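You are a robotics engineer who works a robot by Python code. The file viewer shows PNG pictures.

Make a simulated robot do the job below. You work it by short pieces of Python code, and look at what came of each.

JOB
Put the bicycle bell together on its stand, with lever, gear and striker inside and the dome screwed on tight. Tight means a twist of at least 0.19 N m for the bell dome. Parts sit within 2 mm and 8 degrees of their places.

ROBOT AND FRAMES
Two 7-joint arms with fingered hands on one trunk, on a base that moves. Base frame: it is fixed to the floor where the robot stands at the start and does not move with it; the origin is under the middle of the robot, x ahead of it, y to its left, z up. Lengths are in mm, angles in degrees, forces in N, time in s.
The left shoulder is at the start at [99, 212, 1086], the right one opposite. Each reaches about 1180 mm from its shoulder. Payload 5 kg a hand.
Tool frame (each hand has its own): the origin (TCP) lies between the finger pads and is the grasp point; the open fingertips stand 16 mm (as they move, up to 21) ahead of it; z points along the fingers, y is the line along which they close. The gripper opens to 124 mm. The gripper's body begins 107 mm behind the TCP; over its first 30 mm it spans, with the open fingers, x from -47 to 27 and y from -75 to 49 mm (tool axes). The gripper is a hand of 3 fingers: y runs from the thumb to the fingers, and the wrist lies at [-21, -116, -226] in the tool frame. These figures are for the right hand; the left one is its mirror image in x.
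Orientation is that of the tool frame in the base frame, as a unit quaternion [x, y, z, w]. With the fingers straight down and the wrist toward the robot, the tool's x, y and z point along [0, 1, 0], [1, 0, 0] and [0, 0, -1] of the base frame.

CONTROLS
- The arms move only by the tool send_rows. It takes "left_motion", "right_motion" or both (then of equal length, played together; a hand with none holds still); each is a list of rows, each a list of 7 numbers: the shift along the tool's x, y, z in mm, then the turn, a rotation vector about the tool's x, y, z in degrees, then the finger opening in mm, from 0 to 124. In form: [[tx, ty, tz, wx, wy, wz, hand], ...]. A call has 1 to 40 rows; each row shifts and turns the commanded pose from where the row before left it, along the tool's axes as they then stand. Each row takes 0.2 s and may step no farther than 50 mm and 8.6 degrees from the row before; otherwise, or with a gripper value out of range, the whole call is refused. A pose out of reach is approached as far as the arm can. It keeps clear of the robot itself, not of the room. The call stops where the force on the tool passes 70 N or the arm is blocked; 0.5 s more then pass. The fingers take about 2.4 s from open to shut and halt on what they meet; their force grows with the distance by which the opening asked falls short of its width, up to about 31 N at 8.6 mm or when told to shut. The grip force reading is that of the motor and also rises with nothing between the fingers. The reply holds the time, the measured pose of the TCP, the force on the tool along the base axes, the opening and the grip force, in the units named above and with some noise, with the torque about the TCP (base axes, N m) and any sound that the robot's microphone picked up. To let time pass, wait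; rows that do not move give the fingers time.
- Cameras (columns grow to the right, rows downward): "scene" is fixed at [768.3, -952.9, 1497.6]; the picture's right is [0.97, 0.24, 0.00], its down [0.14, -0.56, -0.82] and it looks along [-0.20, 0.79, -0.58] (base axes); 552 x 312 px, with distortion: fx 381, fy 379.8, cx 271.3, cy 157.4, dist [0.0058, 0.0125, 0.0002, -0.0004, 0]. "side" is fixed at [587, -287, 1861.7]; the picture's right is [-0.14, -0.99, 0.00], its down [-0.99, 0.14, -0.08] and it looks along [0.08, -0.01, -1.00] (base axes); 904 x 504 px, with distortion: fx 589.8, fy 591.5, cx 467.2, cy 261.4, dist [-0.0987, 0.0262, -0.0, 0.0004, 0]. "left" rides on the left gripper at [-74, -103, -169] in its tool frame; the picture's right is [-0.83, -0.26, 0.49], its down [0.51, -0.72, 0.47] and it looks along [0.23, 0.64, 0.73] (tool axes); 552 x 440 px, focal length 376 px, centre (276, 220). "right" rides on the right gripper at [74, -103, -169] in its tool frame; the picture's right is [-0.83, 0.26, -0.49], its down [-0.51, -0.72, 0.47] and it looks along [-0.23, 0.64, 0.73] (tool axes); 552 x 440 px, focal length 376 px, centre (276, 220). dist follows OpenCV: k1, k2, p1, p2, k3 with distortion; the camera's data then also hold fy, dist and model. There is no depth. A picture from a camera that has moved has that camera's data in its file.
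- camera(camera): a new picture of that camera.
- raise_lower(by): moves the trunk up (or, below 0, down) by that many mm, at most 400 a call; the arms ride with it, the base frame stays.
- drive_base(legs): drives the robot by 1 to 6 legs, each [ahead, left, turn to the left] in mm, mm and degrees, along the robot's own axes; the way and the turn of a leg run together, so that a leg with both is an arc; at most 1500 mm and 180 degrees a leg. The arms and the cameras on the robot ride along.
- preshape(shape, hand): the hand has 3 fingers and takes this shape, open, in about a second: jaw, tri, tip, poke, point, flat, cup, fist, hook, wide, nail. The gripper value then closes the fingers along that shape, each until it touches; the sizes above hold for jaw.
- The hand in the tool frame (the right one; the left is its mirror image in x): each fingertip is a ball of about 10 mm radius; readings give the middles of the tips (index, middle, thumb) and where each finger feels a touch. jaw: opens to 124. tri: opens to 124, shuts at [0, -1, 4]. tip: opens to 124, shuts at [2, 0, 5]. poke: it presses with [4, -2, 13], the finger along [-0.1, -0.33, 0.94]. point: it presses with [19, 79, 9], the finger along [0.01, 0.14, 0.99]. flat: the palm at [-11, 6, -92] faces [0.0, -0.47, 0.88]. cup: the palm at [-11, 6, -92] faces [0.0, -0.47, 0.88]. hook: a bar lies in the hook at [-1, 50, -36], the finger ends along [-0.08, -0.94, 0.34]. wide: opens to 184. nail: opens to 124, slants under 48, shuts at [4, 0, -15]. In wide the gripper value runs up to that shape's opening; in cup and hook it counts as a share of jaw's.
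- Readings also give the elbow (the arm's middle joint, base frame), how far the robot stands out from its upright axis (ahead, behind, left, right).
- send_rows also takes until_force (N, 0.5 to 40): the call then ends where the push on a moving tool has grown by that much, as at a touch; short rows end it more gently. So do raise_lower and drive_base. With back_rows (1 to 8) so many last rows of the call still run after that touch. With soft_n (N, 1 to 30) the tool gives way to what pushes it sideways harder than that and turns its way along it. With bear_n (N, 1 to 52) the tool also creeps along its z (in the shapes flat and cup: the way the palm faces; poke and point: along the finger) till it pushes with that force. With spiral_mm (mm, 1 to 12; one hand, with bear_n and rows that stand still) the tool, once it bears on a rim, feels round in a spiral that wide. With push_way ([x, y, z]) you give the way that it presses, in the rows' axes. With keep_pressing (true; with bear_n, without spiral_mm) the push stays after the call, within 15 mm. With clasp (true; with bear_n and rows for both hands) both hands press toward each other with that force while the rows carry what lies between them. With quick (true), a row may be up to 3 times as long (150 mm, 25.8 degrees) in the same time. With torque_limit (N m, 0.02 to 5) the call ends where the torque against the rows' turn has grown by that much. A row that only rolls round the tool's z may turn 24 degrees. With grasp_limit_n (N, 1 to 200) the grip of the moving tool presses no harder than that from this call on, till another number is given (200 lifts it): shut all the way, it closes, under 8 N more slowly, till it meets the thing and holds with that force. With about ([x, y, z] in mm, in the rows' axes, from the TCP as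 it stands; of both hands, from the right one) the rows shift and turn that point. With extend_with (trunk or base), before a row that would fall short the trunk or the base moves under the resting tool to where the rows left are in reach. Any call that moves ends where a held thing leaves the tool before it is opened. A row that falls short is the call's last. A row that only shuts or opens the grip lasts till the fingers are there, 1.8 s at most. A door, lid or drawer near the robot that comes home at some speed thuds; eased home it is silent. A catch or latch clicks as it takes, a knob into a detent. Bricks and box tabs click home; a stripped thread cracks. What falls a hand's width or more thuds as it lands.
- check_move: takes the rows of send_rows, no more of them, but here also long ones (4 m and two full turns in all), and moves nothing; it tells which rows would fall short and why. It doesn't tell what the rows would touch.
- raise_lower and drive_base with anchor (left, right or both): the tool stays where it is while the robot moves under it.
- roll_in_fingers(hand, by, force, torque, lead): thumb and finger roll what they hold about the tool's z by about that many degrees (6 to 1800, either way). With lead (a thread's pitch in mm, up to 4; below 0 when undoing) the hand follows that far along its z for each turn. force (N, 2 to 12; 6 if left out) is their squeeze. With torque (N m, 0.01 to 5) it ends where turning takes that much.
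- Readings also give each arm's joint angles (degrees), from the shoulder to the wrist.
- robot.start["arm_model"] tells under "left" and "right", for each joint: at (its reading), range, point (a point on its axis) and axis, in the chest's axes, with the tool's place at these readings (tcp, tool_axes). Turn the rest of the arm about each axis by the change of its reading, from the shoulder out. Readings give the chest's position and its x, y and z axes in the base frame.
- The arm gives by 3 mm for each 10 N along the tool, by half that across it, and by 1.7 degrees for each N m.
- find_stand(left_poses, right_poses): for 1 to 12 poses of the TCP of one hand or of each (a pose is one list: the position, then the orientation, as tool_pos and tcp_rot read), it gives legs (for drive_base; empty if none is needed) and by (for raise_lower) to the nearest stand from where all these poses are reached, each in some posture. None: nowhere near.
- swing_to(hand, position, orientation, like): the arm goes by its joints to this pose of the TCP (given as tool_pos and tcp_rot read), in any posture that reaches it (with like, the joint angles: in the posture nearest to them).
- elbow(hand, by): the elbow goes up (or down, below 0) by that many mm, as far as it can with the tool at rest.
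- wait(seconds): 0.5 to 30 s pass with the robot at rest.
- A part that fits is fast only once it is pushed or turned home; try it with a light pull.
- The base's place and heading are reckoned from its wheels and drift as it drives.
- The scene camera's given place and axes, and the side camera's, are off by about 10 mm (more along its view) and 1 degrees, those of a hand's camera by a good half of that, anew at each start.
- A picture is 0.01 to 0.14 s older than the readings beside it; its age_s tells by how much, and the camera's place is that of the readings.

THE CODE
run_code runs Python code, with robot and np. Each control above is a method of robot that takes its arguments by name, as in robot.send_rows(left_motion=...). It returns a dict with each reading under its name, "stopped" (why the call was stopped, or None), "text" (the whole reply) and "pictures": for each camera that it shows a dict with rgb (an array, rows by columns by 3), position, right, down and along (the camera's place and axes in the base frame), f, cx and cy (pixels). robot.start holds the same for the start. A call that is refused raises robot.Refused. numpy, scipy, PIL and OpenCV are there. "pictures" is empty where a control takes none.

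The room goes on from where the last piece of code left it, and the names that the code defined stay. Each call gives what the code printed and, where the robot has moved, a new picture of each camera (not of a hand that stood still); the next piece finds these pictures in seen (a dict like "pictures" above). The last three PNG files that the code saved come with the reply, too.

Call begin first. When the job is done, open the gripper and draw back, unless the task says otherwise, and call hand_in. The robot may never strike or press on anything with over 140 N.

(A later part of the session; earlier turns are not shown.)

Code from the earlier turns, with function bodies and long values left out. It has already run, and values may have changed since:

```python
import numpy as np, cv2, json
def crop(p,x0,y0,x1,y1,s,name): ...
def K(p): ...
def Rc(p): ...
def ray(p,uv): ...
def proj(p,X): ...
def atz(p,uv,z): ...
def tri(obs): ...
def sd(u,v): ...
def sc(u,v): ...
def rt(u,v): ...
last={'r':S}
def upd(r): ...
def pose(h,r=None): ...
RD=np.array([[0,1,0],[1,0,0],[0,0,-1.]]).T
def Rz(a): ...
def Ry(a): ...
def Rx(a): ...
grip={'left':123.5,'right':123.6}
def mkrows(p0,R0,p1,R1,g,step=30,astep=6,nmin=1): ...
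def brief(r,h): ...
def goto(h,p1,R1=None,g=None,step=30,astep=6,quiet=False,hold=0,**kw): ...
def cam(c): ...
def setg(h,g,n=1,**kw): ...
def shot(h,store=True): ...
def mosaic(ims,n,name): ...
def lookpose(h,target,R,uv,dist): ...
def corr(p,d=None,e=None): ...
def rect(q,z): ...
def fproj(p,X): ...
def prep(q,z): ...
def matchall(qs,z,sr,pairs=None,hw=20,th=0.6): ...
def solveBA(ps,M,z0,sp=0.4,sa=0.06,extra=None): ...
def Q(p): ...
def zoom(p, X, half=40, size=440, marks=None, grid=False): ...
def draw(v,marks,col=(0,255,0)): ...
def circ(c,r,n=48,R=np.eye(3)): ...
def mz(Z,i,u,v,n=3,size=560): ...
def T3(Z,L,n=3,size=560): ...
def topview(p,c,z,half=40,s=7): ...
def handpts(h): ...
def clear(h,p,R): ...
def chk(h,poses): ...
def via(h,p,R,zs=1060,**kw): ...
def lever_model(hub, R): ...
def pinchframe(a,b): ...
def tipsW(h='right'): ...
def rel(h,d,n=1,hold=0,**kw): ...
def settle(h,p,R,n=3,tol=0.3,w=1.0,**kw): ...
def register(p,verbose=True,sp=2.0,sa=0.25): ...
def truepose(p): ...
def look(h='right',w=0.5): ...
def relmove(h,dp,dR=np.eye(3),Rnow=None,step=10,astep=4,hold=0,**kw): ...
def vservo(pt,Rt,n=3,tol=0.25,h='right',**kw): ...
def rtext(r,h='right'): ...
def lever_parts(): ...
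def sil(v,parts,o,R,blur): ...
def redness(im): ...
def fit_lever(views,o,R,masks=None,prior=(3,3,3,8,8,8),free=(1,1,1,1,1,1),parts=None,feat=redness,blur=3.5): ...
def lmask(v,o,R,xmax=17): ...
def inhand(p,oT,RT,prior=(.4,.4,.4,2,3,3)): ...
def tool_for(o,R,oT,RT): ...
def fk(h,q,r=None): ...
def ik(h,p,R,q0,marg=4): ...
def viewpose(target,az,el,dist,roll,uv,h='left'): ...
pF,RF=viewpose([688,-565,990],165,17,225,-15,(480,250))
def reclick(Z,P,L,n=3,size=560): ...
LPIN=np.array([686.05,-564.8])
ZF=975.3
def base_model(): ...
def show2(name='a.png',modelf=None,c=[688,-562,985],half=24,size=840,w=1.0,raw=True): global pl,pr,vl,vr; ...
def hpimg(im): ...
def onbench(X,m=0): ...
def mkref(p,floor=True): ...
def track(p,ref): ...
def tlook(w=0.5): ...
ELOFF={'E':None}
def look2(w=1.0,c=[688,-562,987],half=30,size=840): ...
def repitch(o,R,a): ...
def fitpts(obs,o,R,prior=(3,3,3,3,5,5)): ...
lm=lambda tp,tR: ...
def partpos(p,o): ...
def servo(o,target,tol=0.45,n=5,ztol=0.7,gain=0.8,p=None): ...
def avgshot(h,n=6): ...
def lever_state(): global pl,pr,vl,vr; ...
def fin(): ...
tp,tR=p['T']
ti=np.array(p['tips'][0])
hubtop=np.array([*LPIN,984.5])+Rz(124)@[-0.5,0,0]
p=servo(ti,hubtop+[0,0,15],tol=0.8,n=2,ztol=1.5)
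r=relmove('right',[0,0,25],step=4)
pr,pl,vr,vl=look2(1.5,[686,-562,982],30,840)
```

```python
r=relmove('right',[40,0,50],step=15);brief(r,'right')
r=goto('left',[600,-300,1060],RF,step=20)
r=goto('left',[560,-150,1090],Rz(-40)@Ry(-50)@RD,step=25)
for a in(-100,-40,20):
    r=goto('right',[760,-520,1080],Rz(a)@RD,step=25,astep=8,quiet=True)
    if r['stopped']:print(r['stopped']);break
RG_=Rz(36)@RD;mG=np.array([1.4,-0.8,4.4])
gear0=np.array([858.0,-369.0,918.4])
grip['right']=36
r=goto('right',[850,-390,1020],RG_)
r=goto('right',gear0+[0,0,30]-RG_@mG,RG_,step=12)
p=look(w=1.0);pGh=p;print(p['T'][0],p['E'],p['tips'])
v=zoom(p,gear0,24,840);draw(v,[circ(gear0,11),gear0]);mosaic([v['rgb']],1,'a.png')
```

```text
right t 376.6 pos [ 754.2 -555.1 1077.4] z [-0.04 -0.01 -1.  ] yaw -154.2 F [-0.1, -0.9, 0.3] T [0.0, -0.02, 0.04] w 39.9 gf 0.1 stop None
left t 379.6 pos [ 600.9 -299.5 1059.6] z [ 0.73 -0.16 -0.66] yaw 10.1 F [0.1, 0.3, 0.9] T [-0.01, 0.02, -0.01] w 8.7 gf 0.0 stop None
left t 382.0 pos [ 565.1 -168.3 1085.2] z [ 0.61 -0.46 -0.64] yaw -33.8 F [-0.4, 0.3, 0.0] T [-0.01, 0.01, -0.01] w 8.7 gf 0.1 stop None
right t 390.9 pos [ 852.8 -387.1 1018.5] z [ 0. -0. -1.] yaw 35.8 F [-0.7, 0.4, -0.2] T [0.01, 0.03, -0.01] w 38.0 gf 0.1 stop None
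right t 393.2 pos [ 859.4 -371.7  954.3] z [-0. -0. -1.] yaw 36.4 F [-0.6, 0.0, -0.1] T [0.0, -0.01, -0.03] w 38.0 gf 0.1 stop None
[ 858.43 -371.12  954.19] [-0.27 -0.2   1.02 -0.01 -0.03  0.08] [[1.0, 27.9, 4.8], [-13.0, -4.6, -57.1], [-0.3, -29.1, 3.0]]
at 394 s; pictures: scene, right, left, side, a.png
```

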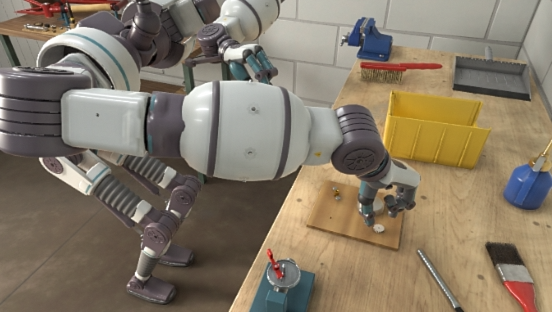

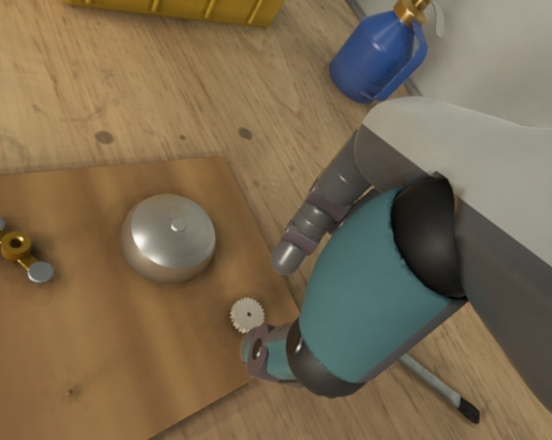

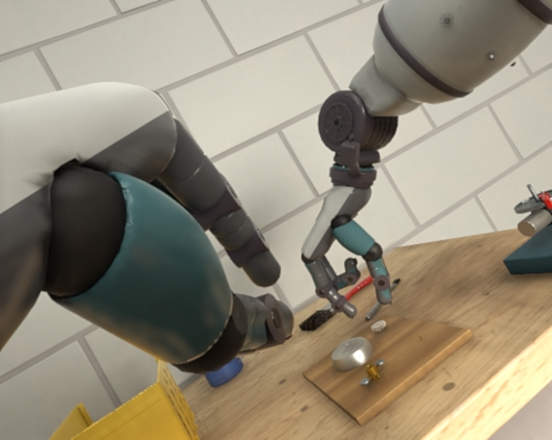

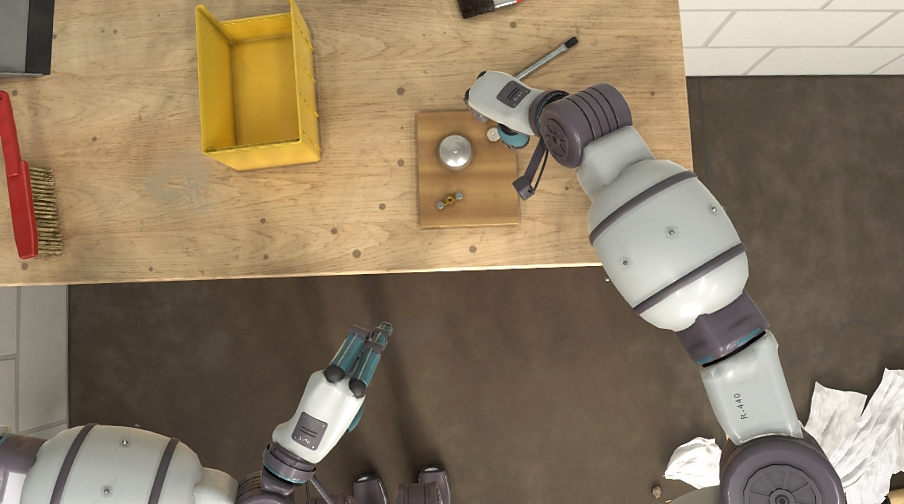

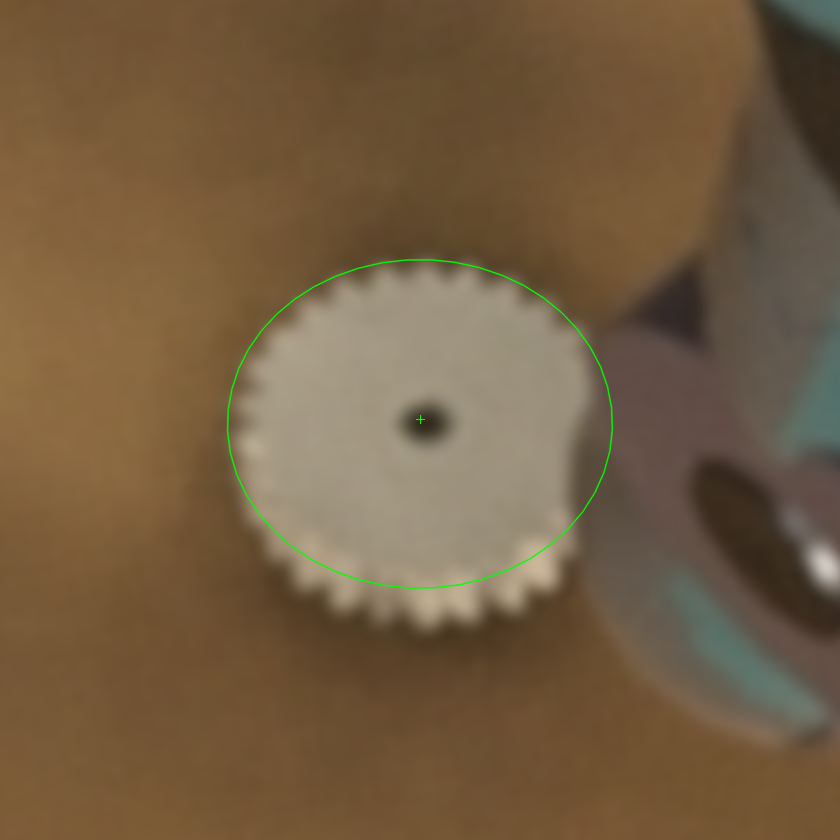

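```python
gear0=atz(v,(426,423),918.3);print(gear0)
pT=gear0-RG_@mG;pT[2]=927.0
r=relmove('right',pT+[0,0,2]-p['T'][0],RG_@p['T'][1].T,p['T'][1],step=4,until_force=4);brief(r,'right')
p=vservo(pT,RG_,n=3,tol=0.7)
tp,tR=p['T'];print('gear in tool',tR.T@(gear0-tp),p['tips'])
v=zoom(p,gear0,36,840);draw(v,[circ(gear0,11),gear0]);tw=tp+np.array(p['tips'])@tR.T;draw(v,[circ(tw[k],9,R=Rc(v).T) for k in (0,2)],(255,255,0));mosaic([v['rgb']],1,'a.png')
```

```text
[ 857.85 -369.38  918.3 ]
right t 395.9 pos [ 859.2 -371.9  928.3] z [ 0.  0. -1.] yaw 35.7 F [0.5, 0.1, -0.7] T [-0.02, 0.0, 0.01] w 38.0 gf 0.0 stop None
  true [ 859.45 -370.97  929.45] err [-0.13  0.92 -2.45] ang 0.33
  true [ 858.95 -370.08  926.51] err [0.37 0.04 0.49] ang 0.33
gear in tool [ 1.2  -0.45  8.22] [[1.0, 27.9, 4.8], [-13.0, -4.6, -57.1], [-0.3, -29.1, 3.0]]
at 399 s; pictures: scene, right, side, a.png
```

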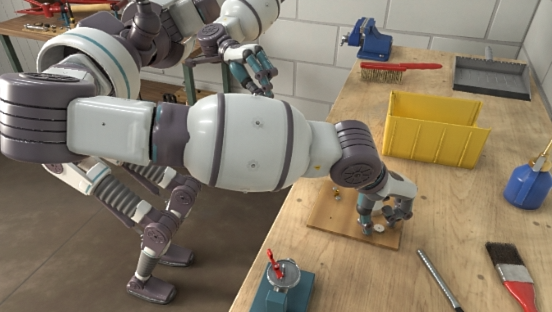

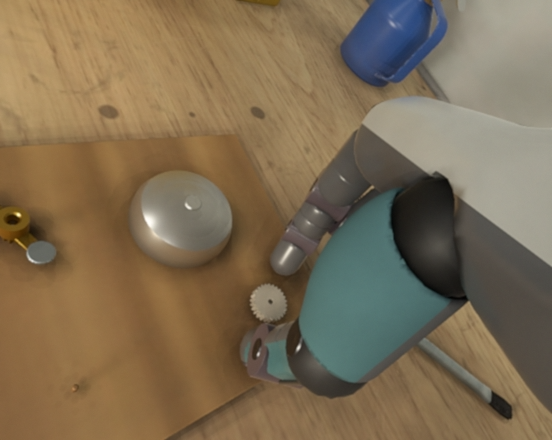

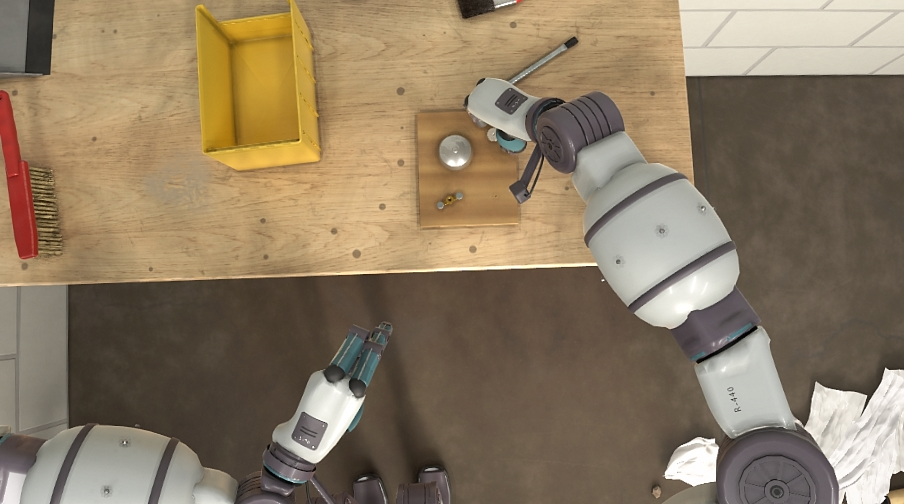

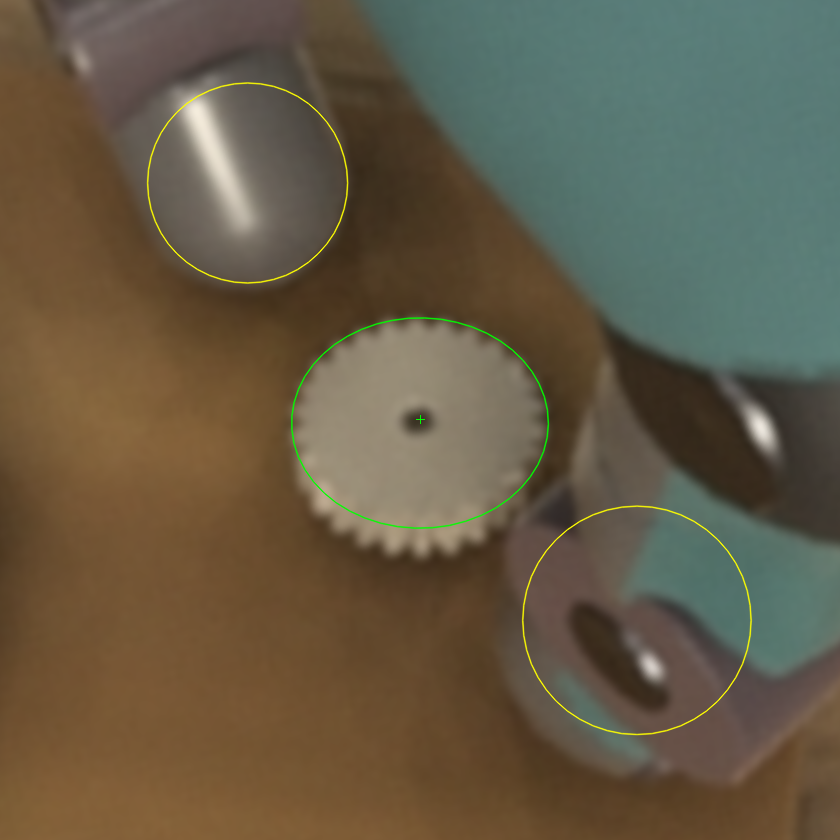

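```python
r=upd(robot.send_rows(right_motion=[[0,0,0,0,0,0,36]]*6,bear_n=2));rtext(r)
p=look();tp,tR=p['T'];print(tp,'gear in tool',tR.T@(gear0-tp))
grip['right']=0
r=upd(robot.send_rows(right_motion=[[0,0,0,0,0,0,0]]*4,bear_n=2,grasp_limit_n=5));rtext(r)
p=look(w=1.0);rtext(last['r']);tp,tR=p['T'];print(tp);pGg=p
v=zoom(p,gear0,24,840);draw(v,[circ(gear0,11),gear0]);vGg=v;mosaic([v['rgb']],1,'a.png')
```

```text
t: 400.3
right_tool_pos: [859.1, -369.9, 926.0]
right_tcp_rot: [0.455, 0.891, 0.0, -0.001]
right_wrist_force: [-0.2, 0.2, 3.0]
right_mean force: [0.07, -0.2, 1.85]
right_wrist_torque: [0.03, -0.05, 0.0]
right_grip_width: 34.8
right_grip_force: 0.0
right_shape: tip
right_fingertips: [[0.8, 26.9, 5.8], [-13.0, -4.6, -57.1], [-0.5, -28.4, 4.2]]
right_touch: [[5.7, 30.0, 16.0], -, -]
right_joint angles: [-20.7, 125.6, 47.5, 85.5, 122.7, -42.4, -20.5]
right_elbow: [362.9, -583.3, 1231.5]
right joints allow a turn about the tool's z of: [150.0, -100.0]
[ 858.91 -370.04  925.41] gear in tool [ 1.14 -0.47  7.11]
t: 403.3
right_tool_pos: [858.2, -369.8, 926.3]
right_tcp_rot: [0.455, 0.891, -0.001, -0.002]
right_wrist_force: [0.6, 0.4, 2.1]
right_mean force: [0.42, 0.26, 2.24]
right_wrist_torque: [-0.01, 0.01, 0.02]
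right_grip_width: 11.5
right_grip_force: 5.2
right_shape: tip
right_fingertips: [[3.1, 11.7, 3.6], [-13.2, -2.8, -69.4], [0.9, -13.1, 3.3]]
right_touch: [[2.4, 6.0, 7.5], -, [0.7, -7.5, 10.4]]
right_joint angles: [-20.5, 125.6, 47.4, 85.5, 122.6, -42.6, -20.4]
right_elbow: [363.2, -587.5, 1232.7]
right joints allow a turn about the tool's z of: [150.0, -100.0]
t: 404.4
right_tool_pos: [858.3, -369.8, 926.4]
right_tcp_rot: [0.455, 0.891, -0.001, -0.002]
right_wrist_force: [0.1, 1.1, 2.4]
right_mean force: [0.77, 0.42, 2.58]
right_wrist_torque: [0.01, 0.0, -0.01]
right_grip_width: 11.7
right_grip_force: 4.9
right_shape: tip
right_fingertips: [[3.1, 11.7, 3.6], [-13.2, -2.8, -69.4], [-0.2, -12.9, 1.7]]
right_touch: [[2.0, 6.6, 8.5], -, [0.8, -8.4, 9.8]]
right_joint angles: [-20.5, 125.6, 47.5, 85.5, 122.6, -42.6, -20.4]
right_elbow: [363.2, -587.5, 1232.7]
[ 858.64 -369.86  926.4 ]
at 404 s; pictures: scene, right, side, a.png
```

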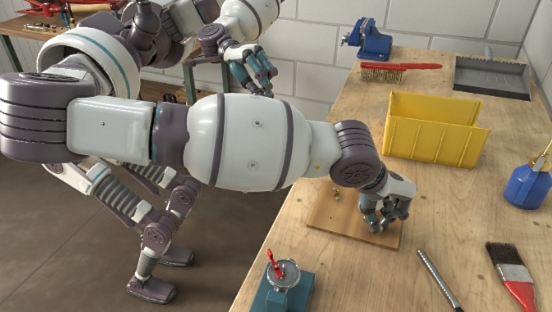

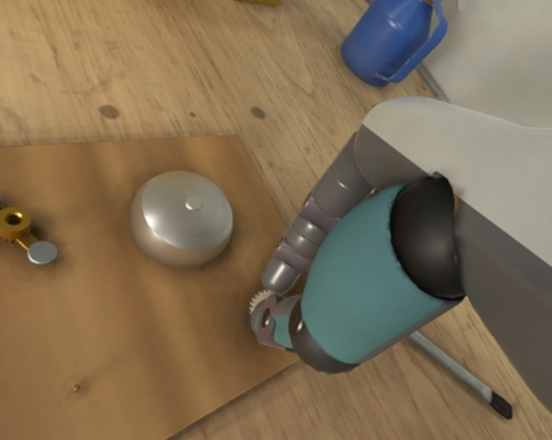

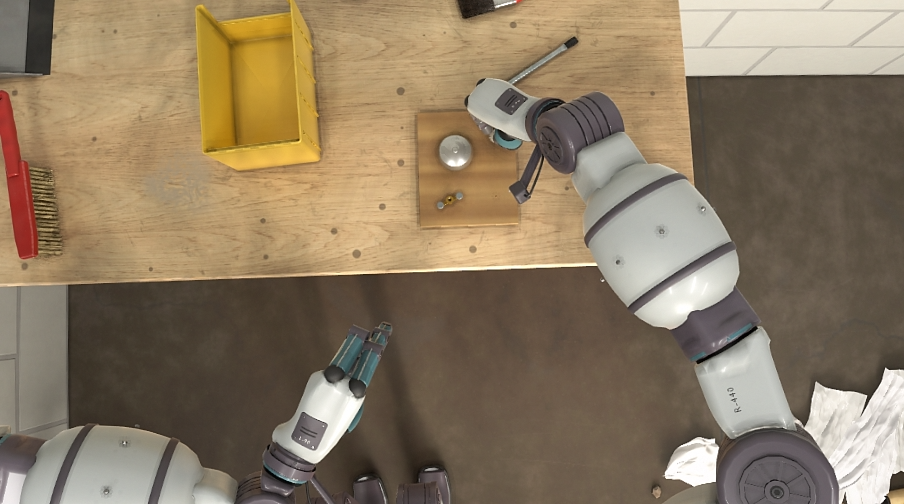

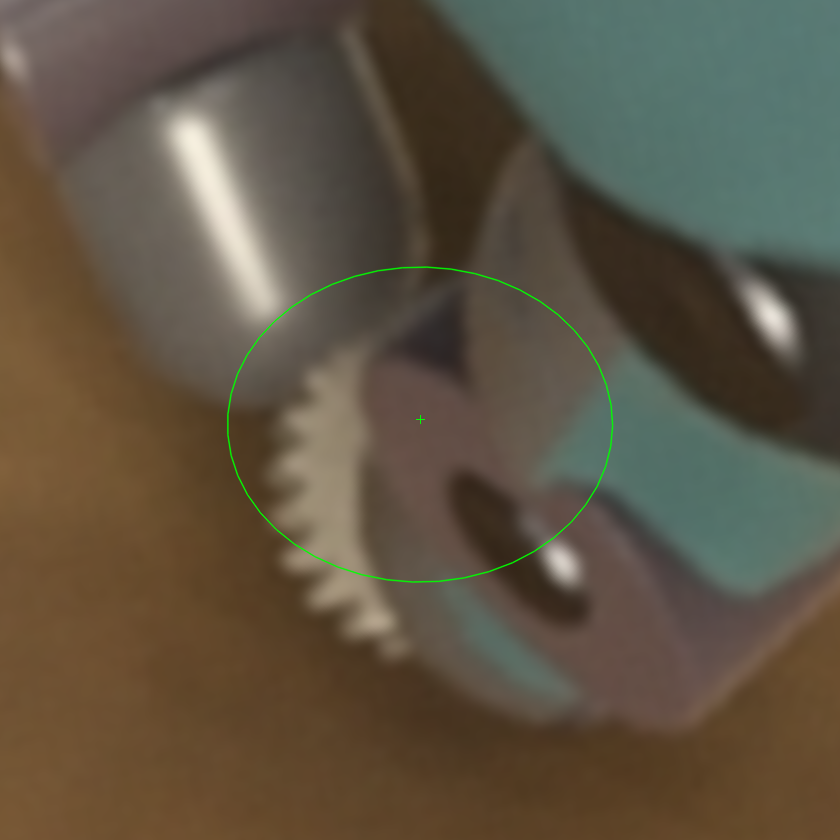

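```python
r=setg('right',38,4);print(r['stopped'],r.get('right_touch'))
r=relmove('right',[0,0,25],step=4)
p=look(w=1.0);print(p['T'][0])
v=zoom(p,gear0,24,840);draw(v,[circ(gear0,11),gear0]);mosaic([v['rgb']],1,'a.png')
```

```text
None None
[ 858.99 -371.07  951.38]
at 409 s; pictures: scene, right, side, a.png
```

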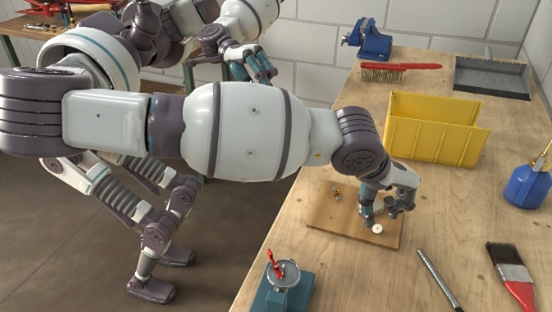

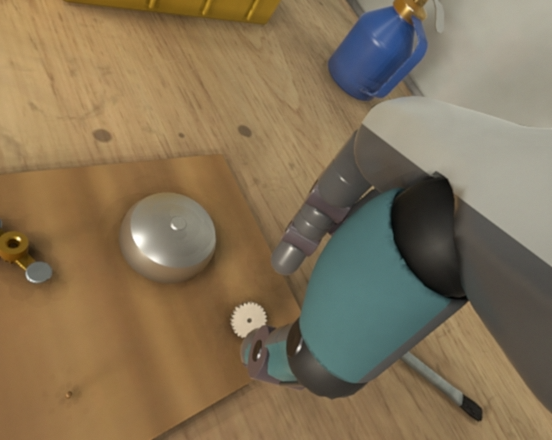

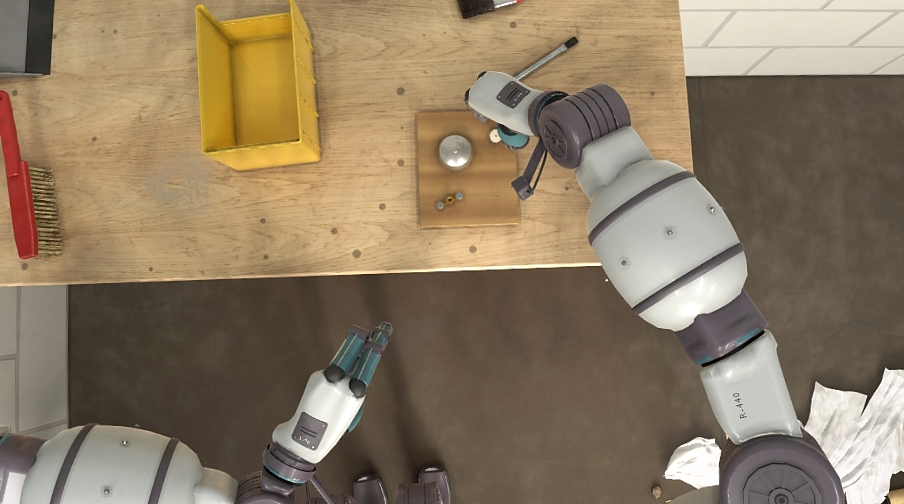

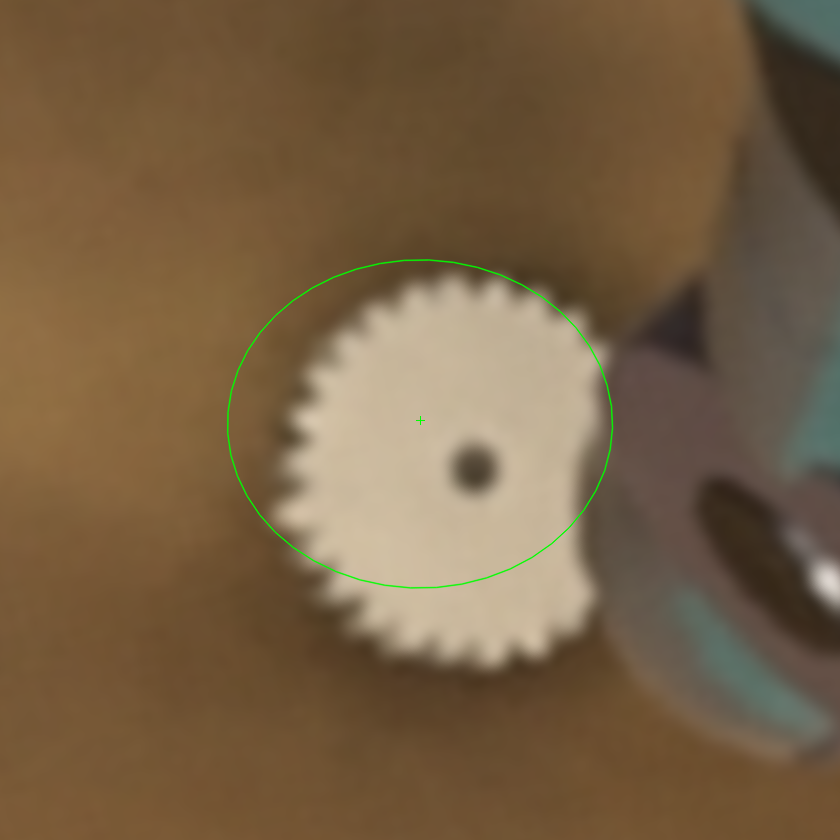

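```python
r=relmove('right',[0,0,40],step=10)
print(last['r']['left_joint angles'],last['r']['left_elbow'])
q0=np.array(last['r']['left_joint angles'])
tgt=[835,-368,918]
for az in(150,165):
  for el in(12,18):
    for roll in(0,25,50,75):
      for uv in((480,250),(460,370)):
        p,R=viewpose(tgt,az,el,230,roll,uv);q,e=ik('left',p,R,q0)
        J=fk('left',q)[2]
        if e<3 and clear('left',p,R)[0]>15: print(az,el,roll,uv,p,'err %.1f'%e,q.round(0),clear('left',p,R),J[[3,5]].round(0).tolist())
```

```text
[151.5, 27.1, -102.8, 143.8, 11.6, -76.2, 109.7] [500.4, 399.0, 1269.2]
150 12 0 (460, 370) [ 837.74 -291.79  997.89] err 0.0 [ 131.   12. -109.  100.  -25.  -63.  119.] (16.0, 0, 11) [[574.0, 277.0, 1115.0], [634.0, -141.0, 979.0]]
150 12 25 (480, 250) [ 839.06 -281.33  999.8 ] err 0.0 [ 137.   10. -109.  101.   -7.  -64.   87.] (37.8, 2, 3) [[571.0, 257.0, 1166.0], [617.0, -161.0, 1029.0]]
150 12 25 (460, 370) [ 823.57 -325.41 1019.26] err 0.0 [ 135.   11. -108.   99.  -24.  -52.   99.] (42.9, 0, 12) [[572.0, 266.0, 1149.0], [637.0, -153.0, 1019.0]]
150 12 50 (480, 250) [ 824.94 -316.53 1025.1 ] err 0.0 [ 141.    6. -110.  100.   -6.  -58.   66.] (42.1, 0, 12) [[566.0, 230.0, 1198.0], [608.0, -187.0, 1053.0]]
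150 12 50 (460, 370) [ 803.37 -362.28 1023.66] err 0.0 [ 138.    8. -107.   98.  -18.  -41.   73.] (42.3, 0, 12) [[570.0, 243.0, 1174.0], [630.0, -178.0, 1051.0]]
150 12 75 (480, 250) [ 803.83 -356.25 1032.5 ] err 0.0 [ 145.    1. -113.   99.   -2.  -53.   46.] (40.3, 0, 12) [[556.0, 190.0, 1233.0], [592.0, -218.0, 1065.0]]
150 12 75 (460, 370) [ 780.9  -395.5  1010.27] err 0.0 [ 142.    3. -109.   96.   -4.  -34.   45.] (41.5, 0, 12) [[564.0, 207.0, 1206.0], [615.0, -212.0, 1070.0]]
150 18 0 (480, 250) [ 847.68 -259.64  966.14] err 0.0 [ 135.   11. -107.  101.    2.  -66.  104.] (16.7, 2, 1) [[571.0, 271.0, 1149.0], [626.0, -151.0, 1027.0]]
150 18 0 (460, 370) [ 845.14 -296.06 1001.19] err 0.0 [ 131.   12. -106.   99.  -17.  -58.  114.] (31.1, 2, 5) [[573.0, 278.0, 1123.0], [641.0, -145.0, 1009.0]]
150 18 25 (480, 250) [ 846.65 -285.72 1003.52] err 0.0 [ 140.    9. -109.   99.    2.  -59.   84.] (43.8, 2, 3) [[567.0, 251.0, 1190.0], [628.0, -168.0, 1059.0]]
150 18 25 (460, 370) [ 832.89 -330.79 1021.96] err 0.0 [ 136.   10. -107.   97.  -15.  -47.   94.] (53.5, 2, 5) [[571.0, 262.0, 1163.0], [647.0, -159.0, 1048.0]]
150 18 50 (480, 250) [ 834.8  -322.22 1028.11] err 0.0 [ 142.    6. -108.   97.    4.  -53.   60.] (66.2, 0, 12) [[564.0, 226.0, 1209.0], [621.0, -195.0, 1083.0]]
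150 18 50 (460, 370) [ 813.07 -367.89 1026.24] err 0.0 [ 141.    7. -108.   95.   -8.  -36.   71.] (66.4, 0, 12) [[566.0, 233.0, 1200.0], [643.0, -186.0, 1079.0]]
150 18 75 (480, 250) [ 814.35 -362.32 1035.31] err 0.0 [ 146.    1. -110.   96.    7.  -47.   39.] (64.4, 0, 12) [[555.0, 189.0, 1237.0], [607.0, -227.0, 1094.0]]
150 18 75 (460, 370) [ 789.41 -400.42 1013.23] err 0.0 [ 145.    2. -110.   93.    7.  -29.   42.] (65.7, 0, 12) [[557.0, 195.0, 1233.0], [630.0, -221.0, 1097.0]]
165 12 0 (460, 370) [ 817.92 -293.68  997.89] err 0.0 [ 132.    5. -109.  101.  -15.  -83.  112.] (23.4, 3, 5) [[578.0, 219.0, 1122.0], [582.0, -200.0, 979.0]]
165 12 25 (480, 250) [ 816.49 -283.23  999.8 ] err 0.0 [ 140.    1. -111.  100.    4.  -84.   87.] (37.3, 3, 5) [[567.0, 187.0, 1193.0], [571.0, -225.0, 1029.0]]
165 12 25 (460, 370) [ 812.94 -329.82 1019.26] err 0.0 [ 136.    4. -108.  100.  -12.  -71.   90.] (43.6, 0, 12) [[574.0, 209.0, 1157.0], [588.0, -211.0, 1019.0]]
165 12 50 (480, 250) [ 811.96 -320.89 1025.1 ] err 0.0 [ 142.   -2. -110.   98.    5.  -76.   63.] (42.7, 0, 12) [[561.0, 162.0, 1211.0], [569.0, -252.0, 1053.0]]
165 12 50 (460, 370) [ 802.96 -370.66 1023.66] err 0.0 [ 140.    1. -108.   97.   -5.  -60.   67.] (42.9, 0, 12) [[568.0, 183.0, 1189.0], [588.0, -238.0, 1051.0]]
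165 12 75 (480, 250) [ 801.85 -364.71 1032.5 ] err 0.0 [ 145.   -6. -111.   94.    9.  -69.   40.] (41.0, 0, 12) [[550.0, 125.0, 1228.0], [562.0, -286.0, 1065.0]]
165 12 75 (460, 370) [ 789.86 -408.57 1010.27] err 0.0 [ 142.   -4. -108.   93.    7.  -51.   40.] (42.2, 0, 12) [[559.0, 146.0, 1209.0], [582.0, -274.0, 1070.0]]
165 18 0 (460, 370) [ 826.18 -295.89 1001.19] err 0.0 [ 134.    5. -108.  100.   -7.  -80.  111.] (33.2, 3, 5) [[576.0, 219.0, 1144.0], [590.0, -203.0, 1009.0]]
165 18 25 (480, 250) [ 824.96 -285.5  1003.52] err 0.0 [ 142.    1. -109.   99.   11.  -79.   84.] (44.9, 2, 3) [[564.0, 189.0, 1206.0], [583.0, -228.0, 1059.0]]
165 18 25 (460, 370) [ 823.33 -332.6  1021.96] err 0.0 [ 137.    4. -107.   98.   -4.  -67.   88.] (57.6, 2, 3) [[572.0, 210.0, 1172.0], [599.0, -214.0, 1048.0]]
165 18 50 (480, 250) [ 822.96 -323.83 1028.11] err 0.0 [ 145.   -2. -110.   95.   13.  -71.   62.] (66.2, 0, 12) [[554.0, 160.0, 1233.0], [584.0, -256.0, 1083.0]]
165 18 50 (460, 370) [ 813.79 -373.57 1026.24] err 0.0 [ 141.    1. -107.   95.    4.  -55.   64.] (66.5, 0, 12) [[565.0, 183.0, 1199.0], [603.0, -242.0, 1079.0]]
165 18 75 (480, 250) [ 813.59 -367.86 1035.31] err 0.0 [ 145.   -6. -108.   92.   16.  -64.   35.] (64.5, 0, 12) [[551.0, 130.0, 1229.0], [578.0, -291.0, 1094.0]]
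165 18 75 (460, 370) [ 799.35 -411.11 1013.23] err 0.0 [ 145.   -4. -108.   90.   17.  -46.   37.] (65.7, 0, 12) [[553.0, 142.0, 1228.0], [599.0, -279.0, 1097.0]]
at 410 s; pictures: scene, right, side
```

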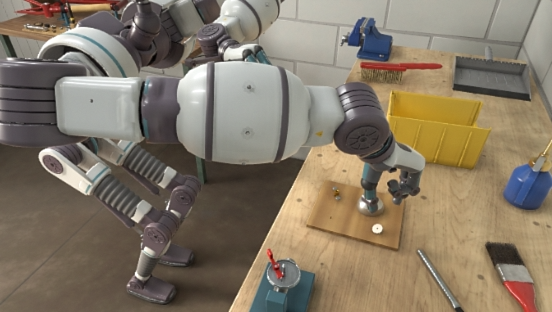

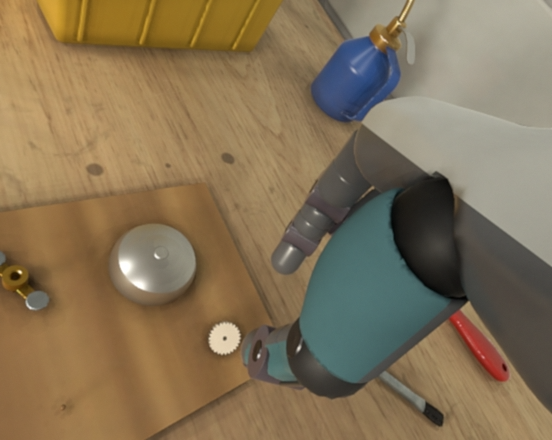

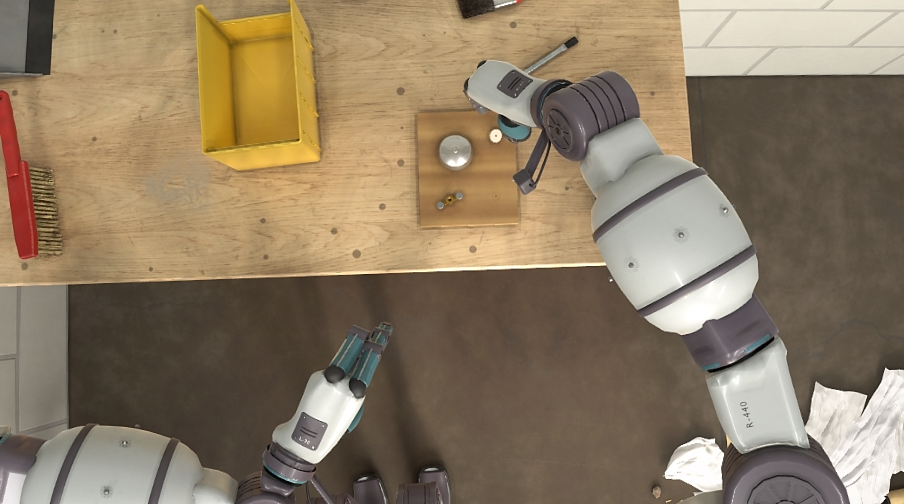

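```python
r=goto('right',[850,-400,990],Rz(65)@RD)
pV,RV=viewpose([845,-370,918],156,14,245,14,(480,245));print(pV,clear('left',pV,RV),ik('left',pV,RV,q0))
seq=[(pV+[-130,40,70],RV),(pV+[-10,0,40],RV),(pV,RV)]
t=chk('left',seq);print(t)
if t.startswith('every'):
    for k,(pp,RR) in enumerate(seq):
        r=goto('left',pp,RR,step=20,**({'until_force':5} if k==2 else {}));print(r['left_elbow'],r['left_joint angles'])
        if r['stopped']:break
    pl=look('left',1.0);print(pl['E']);pr=look();
    vl=zoom(pl,[855,-372,916],22,800);vr=zoom(pr,[855,-372,916],22,800);mosaic([vl['rgb'],vr['rgb']],2,'a.png')
```

```text
right t 411.9 pos [ 850.3 -401.2  990.6] z [ 0.  0. -1.] yaw 65.2 F [-0.2, -0.2, -0.4] T [0.0, 0.02, 0.05] w 35.3 gf 0.0 stop None
[ 830.77 -264.16  987.8 ] (32.1, 3, 5) (array([ 138.64,    7.55, -110.38,  102.61,    1.12,  -74.08,   96.27]), np.float64(0.008381655180065836))
every row is in reach
left fingertips at the last pose, as now bent (base frame): [[840.0, -273.0, 995.0], [785.0, -245.0, 1019.0], [825.0, -258.0, 972.0]]
left t 414.0 pos [ 699.7 -224.4 1056.9] z [ 0.82 -0.1  -0.57] yaw -39.2 F [-1.1, 0.3, 0.2] T [-0.02, 0.02, -0.03] w 8.7 gf 0.1 stop None
[547.6, 275.3, 1242.0] [145.5, 11.9, -105.6, 122.7, 9.0, -87.8, 93.8]
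left t 415.9 pos [ 821.4 -265.5 1027.8] z [ 0.82 -0.11 -0.56] yaw -39.0 F [-0.3, 1.0, -0.9] T [-0.01, 0.01, 0.02] w 8.7 gf 0.1 stop None
[563.3, 245.8, 1203.0] [142.1, 8.2, -107.9, 104.1, 5.2, -74.0, 94.1]
left t 418.1 pos [ 828.8 -263.3  989. ] z [ 0.82 -0.11 -0.56] yaw -38.9 F [-0.2, 1.4, -0.9] T [-0.02, -0.06, -0.01] w 8.7 gf 0.1 stop None
[568.4, 243.7, 1180.4] [139.1, 7.5, -110.7, 102.8, 1.4, -74.1, 96.6]
[ 0.93 -1.4   0.45 -0.08 -0.04 -0.02]
at 420 s; pictures: scene, right, left, side, a.png
```

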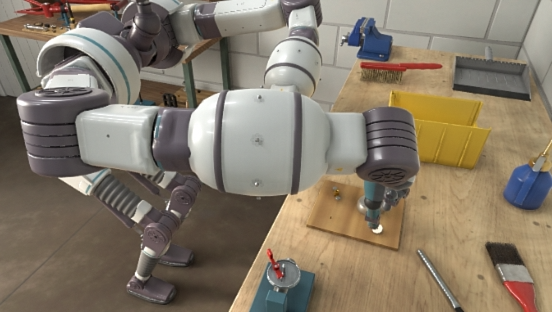

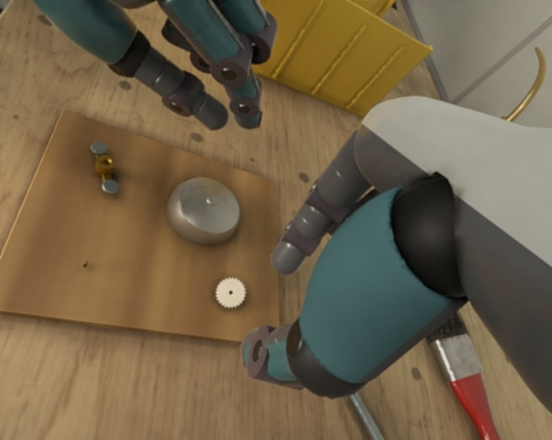

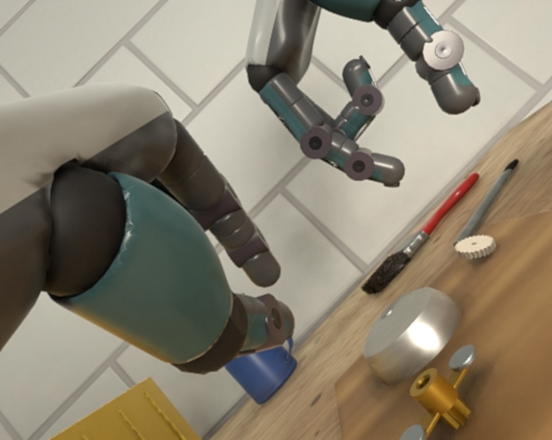

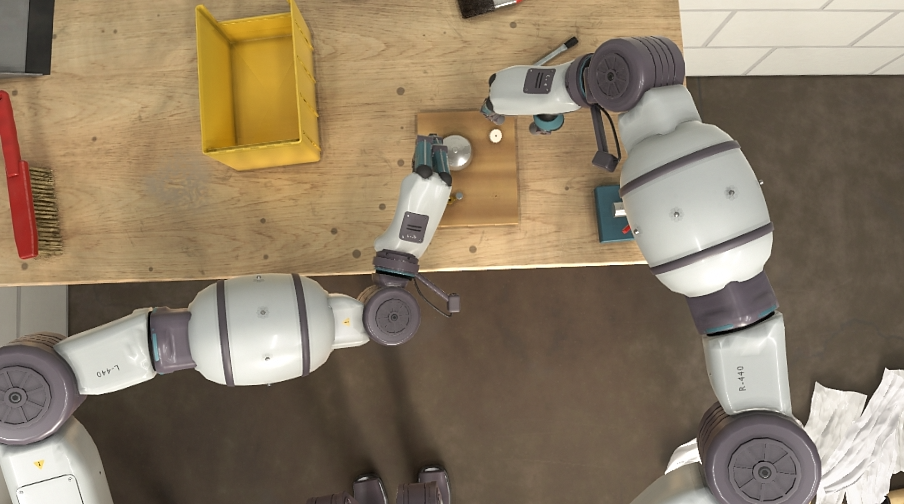

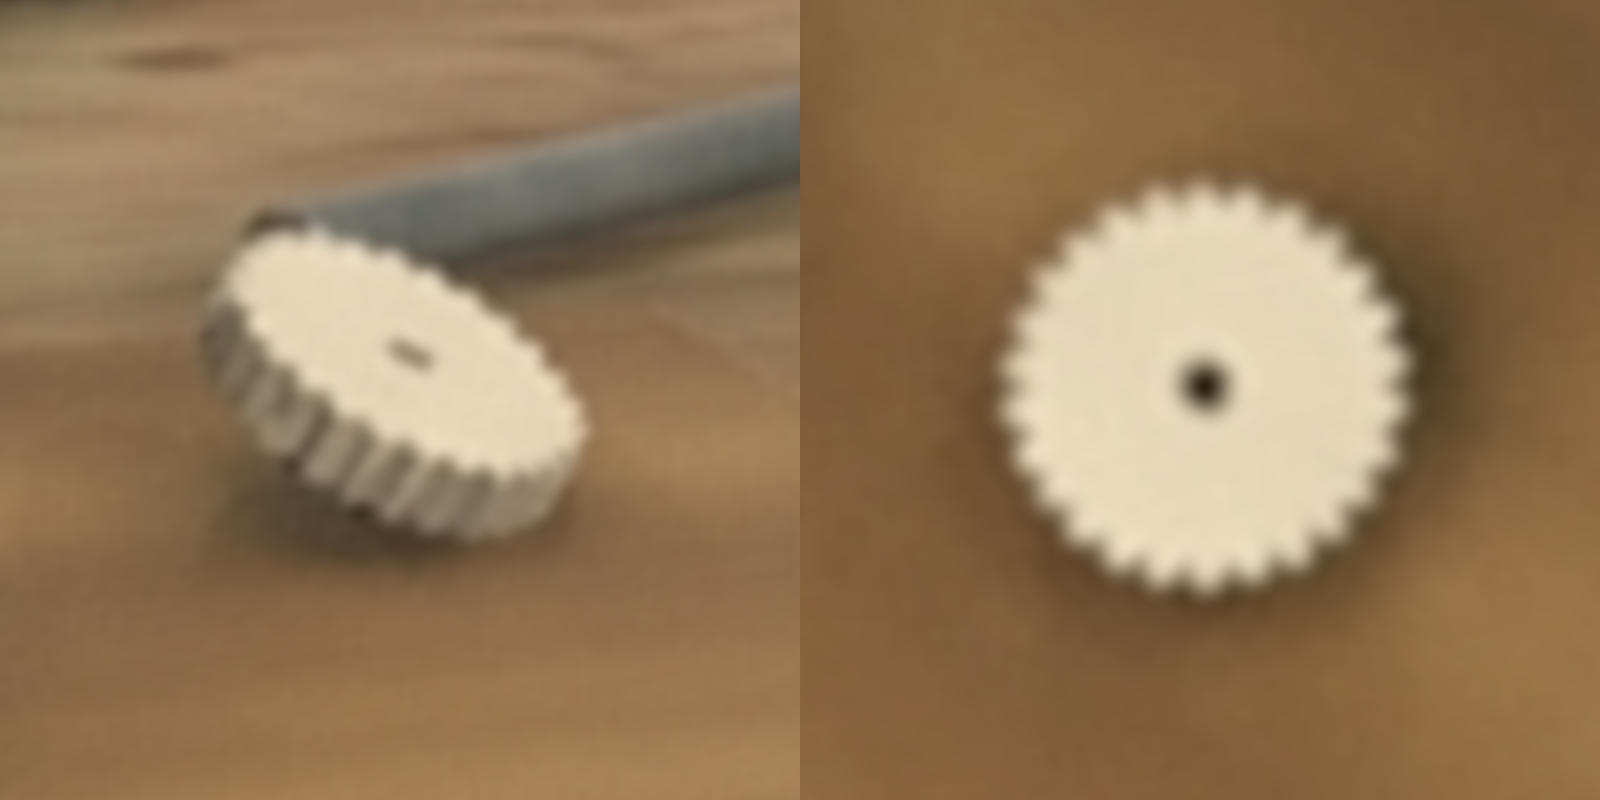

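```python
print(tri([(vl,(410,353)),(vr,(405,386))]))
ELOFF['E']=pl['E']
r=goto('right',[815,-385,965],Rz(65)@RD)
FT=[]
for shp,g in [('tip',20),('nail',20),('jaw',20),('tri',20)]:
    if last['r']['right_shape']!=shp: upd(robot.preshape(shape=shp,hand='right'))
    r=setg('right',34,2);r=setg('right',g,2)
    pr=look();p=shot('left',False);p['E']=ELOFF['E'];tp,tR=pr['T'];tips=np.array(pr['tips'])
    v=zoom(p,tp+[0,0,8],42,800)
    draw(v,[tp]+[circ(tp+tR@tips[k],8,R=Rc(v).T) for k in (0,2)]+[tp+tR@tips[k] for k in (0,1,2)])
    FT.append((shp,g,p,tp,tR,tips,v));print(shp,g,last['r']['right_grip_width'],tips.tolist())
mosaic([f[-1]['rgb'] for f in FT],2,'a.png')
```

```text
(array([ 854.72, -372.6 ,  918.58]), [0.09494211112050968, 0.09494211112042669])
right t 420.5 pos [ 814.2 -383.   962.8] z [ 0. -0. -1.] yaw 65.2 F [1.0, 0.0, 0.8] T [-0.01, -0.03, -0.03] w 35.3 gf 0.0 stop None
tip 20 17.2 [[1.6, 19.3, 4.4], [-13.0, -5.0, -55.5], [0.1, -21.5, 2.9]]
nail 20 20.5 [[4.7, 20.2, -13.5], [-13.0, -4.0, -56.4], [2.7, -21.4, -17.4]]
jaw 20 22.2 [[8.8, 20.4, 4.0], [-15.7, 19.4, 4.1], [-0.7, -20.8, 2.6]]
tri 20 21.8 [[11.7, 19.3, 4.5], [-12.8, 20.4, 4.7], [0.1, -20.2, 3.3]]
at 441 s; pictures: scene, right, side, a.png
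```

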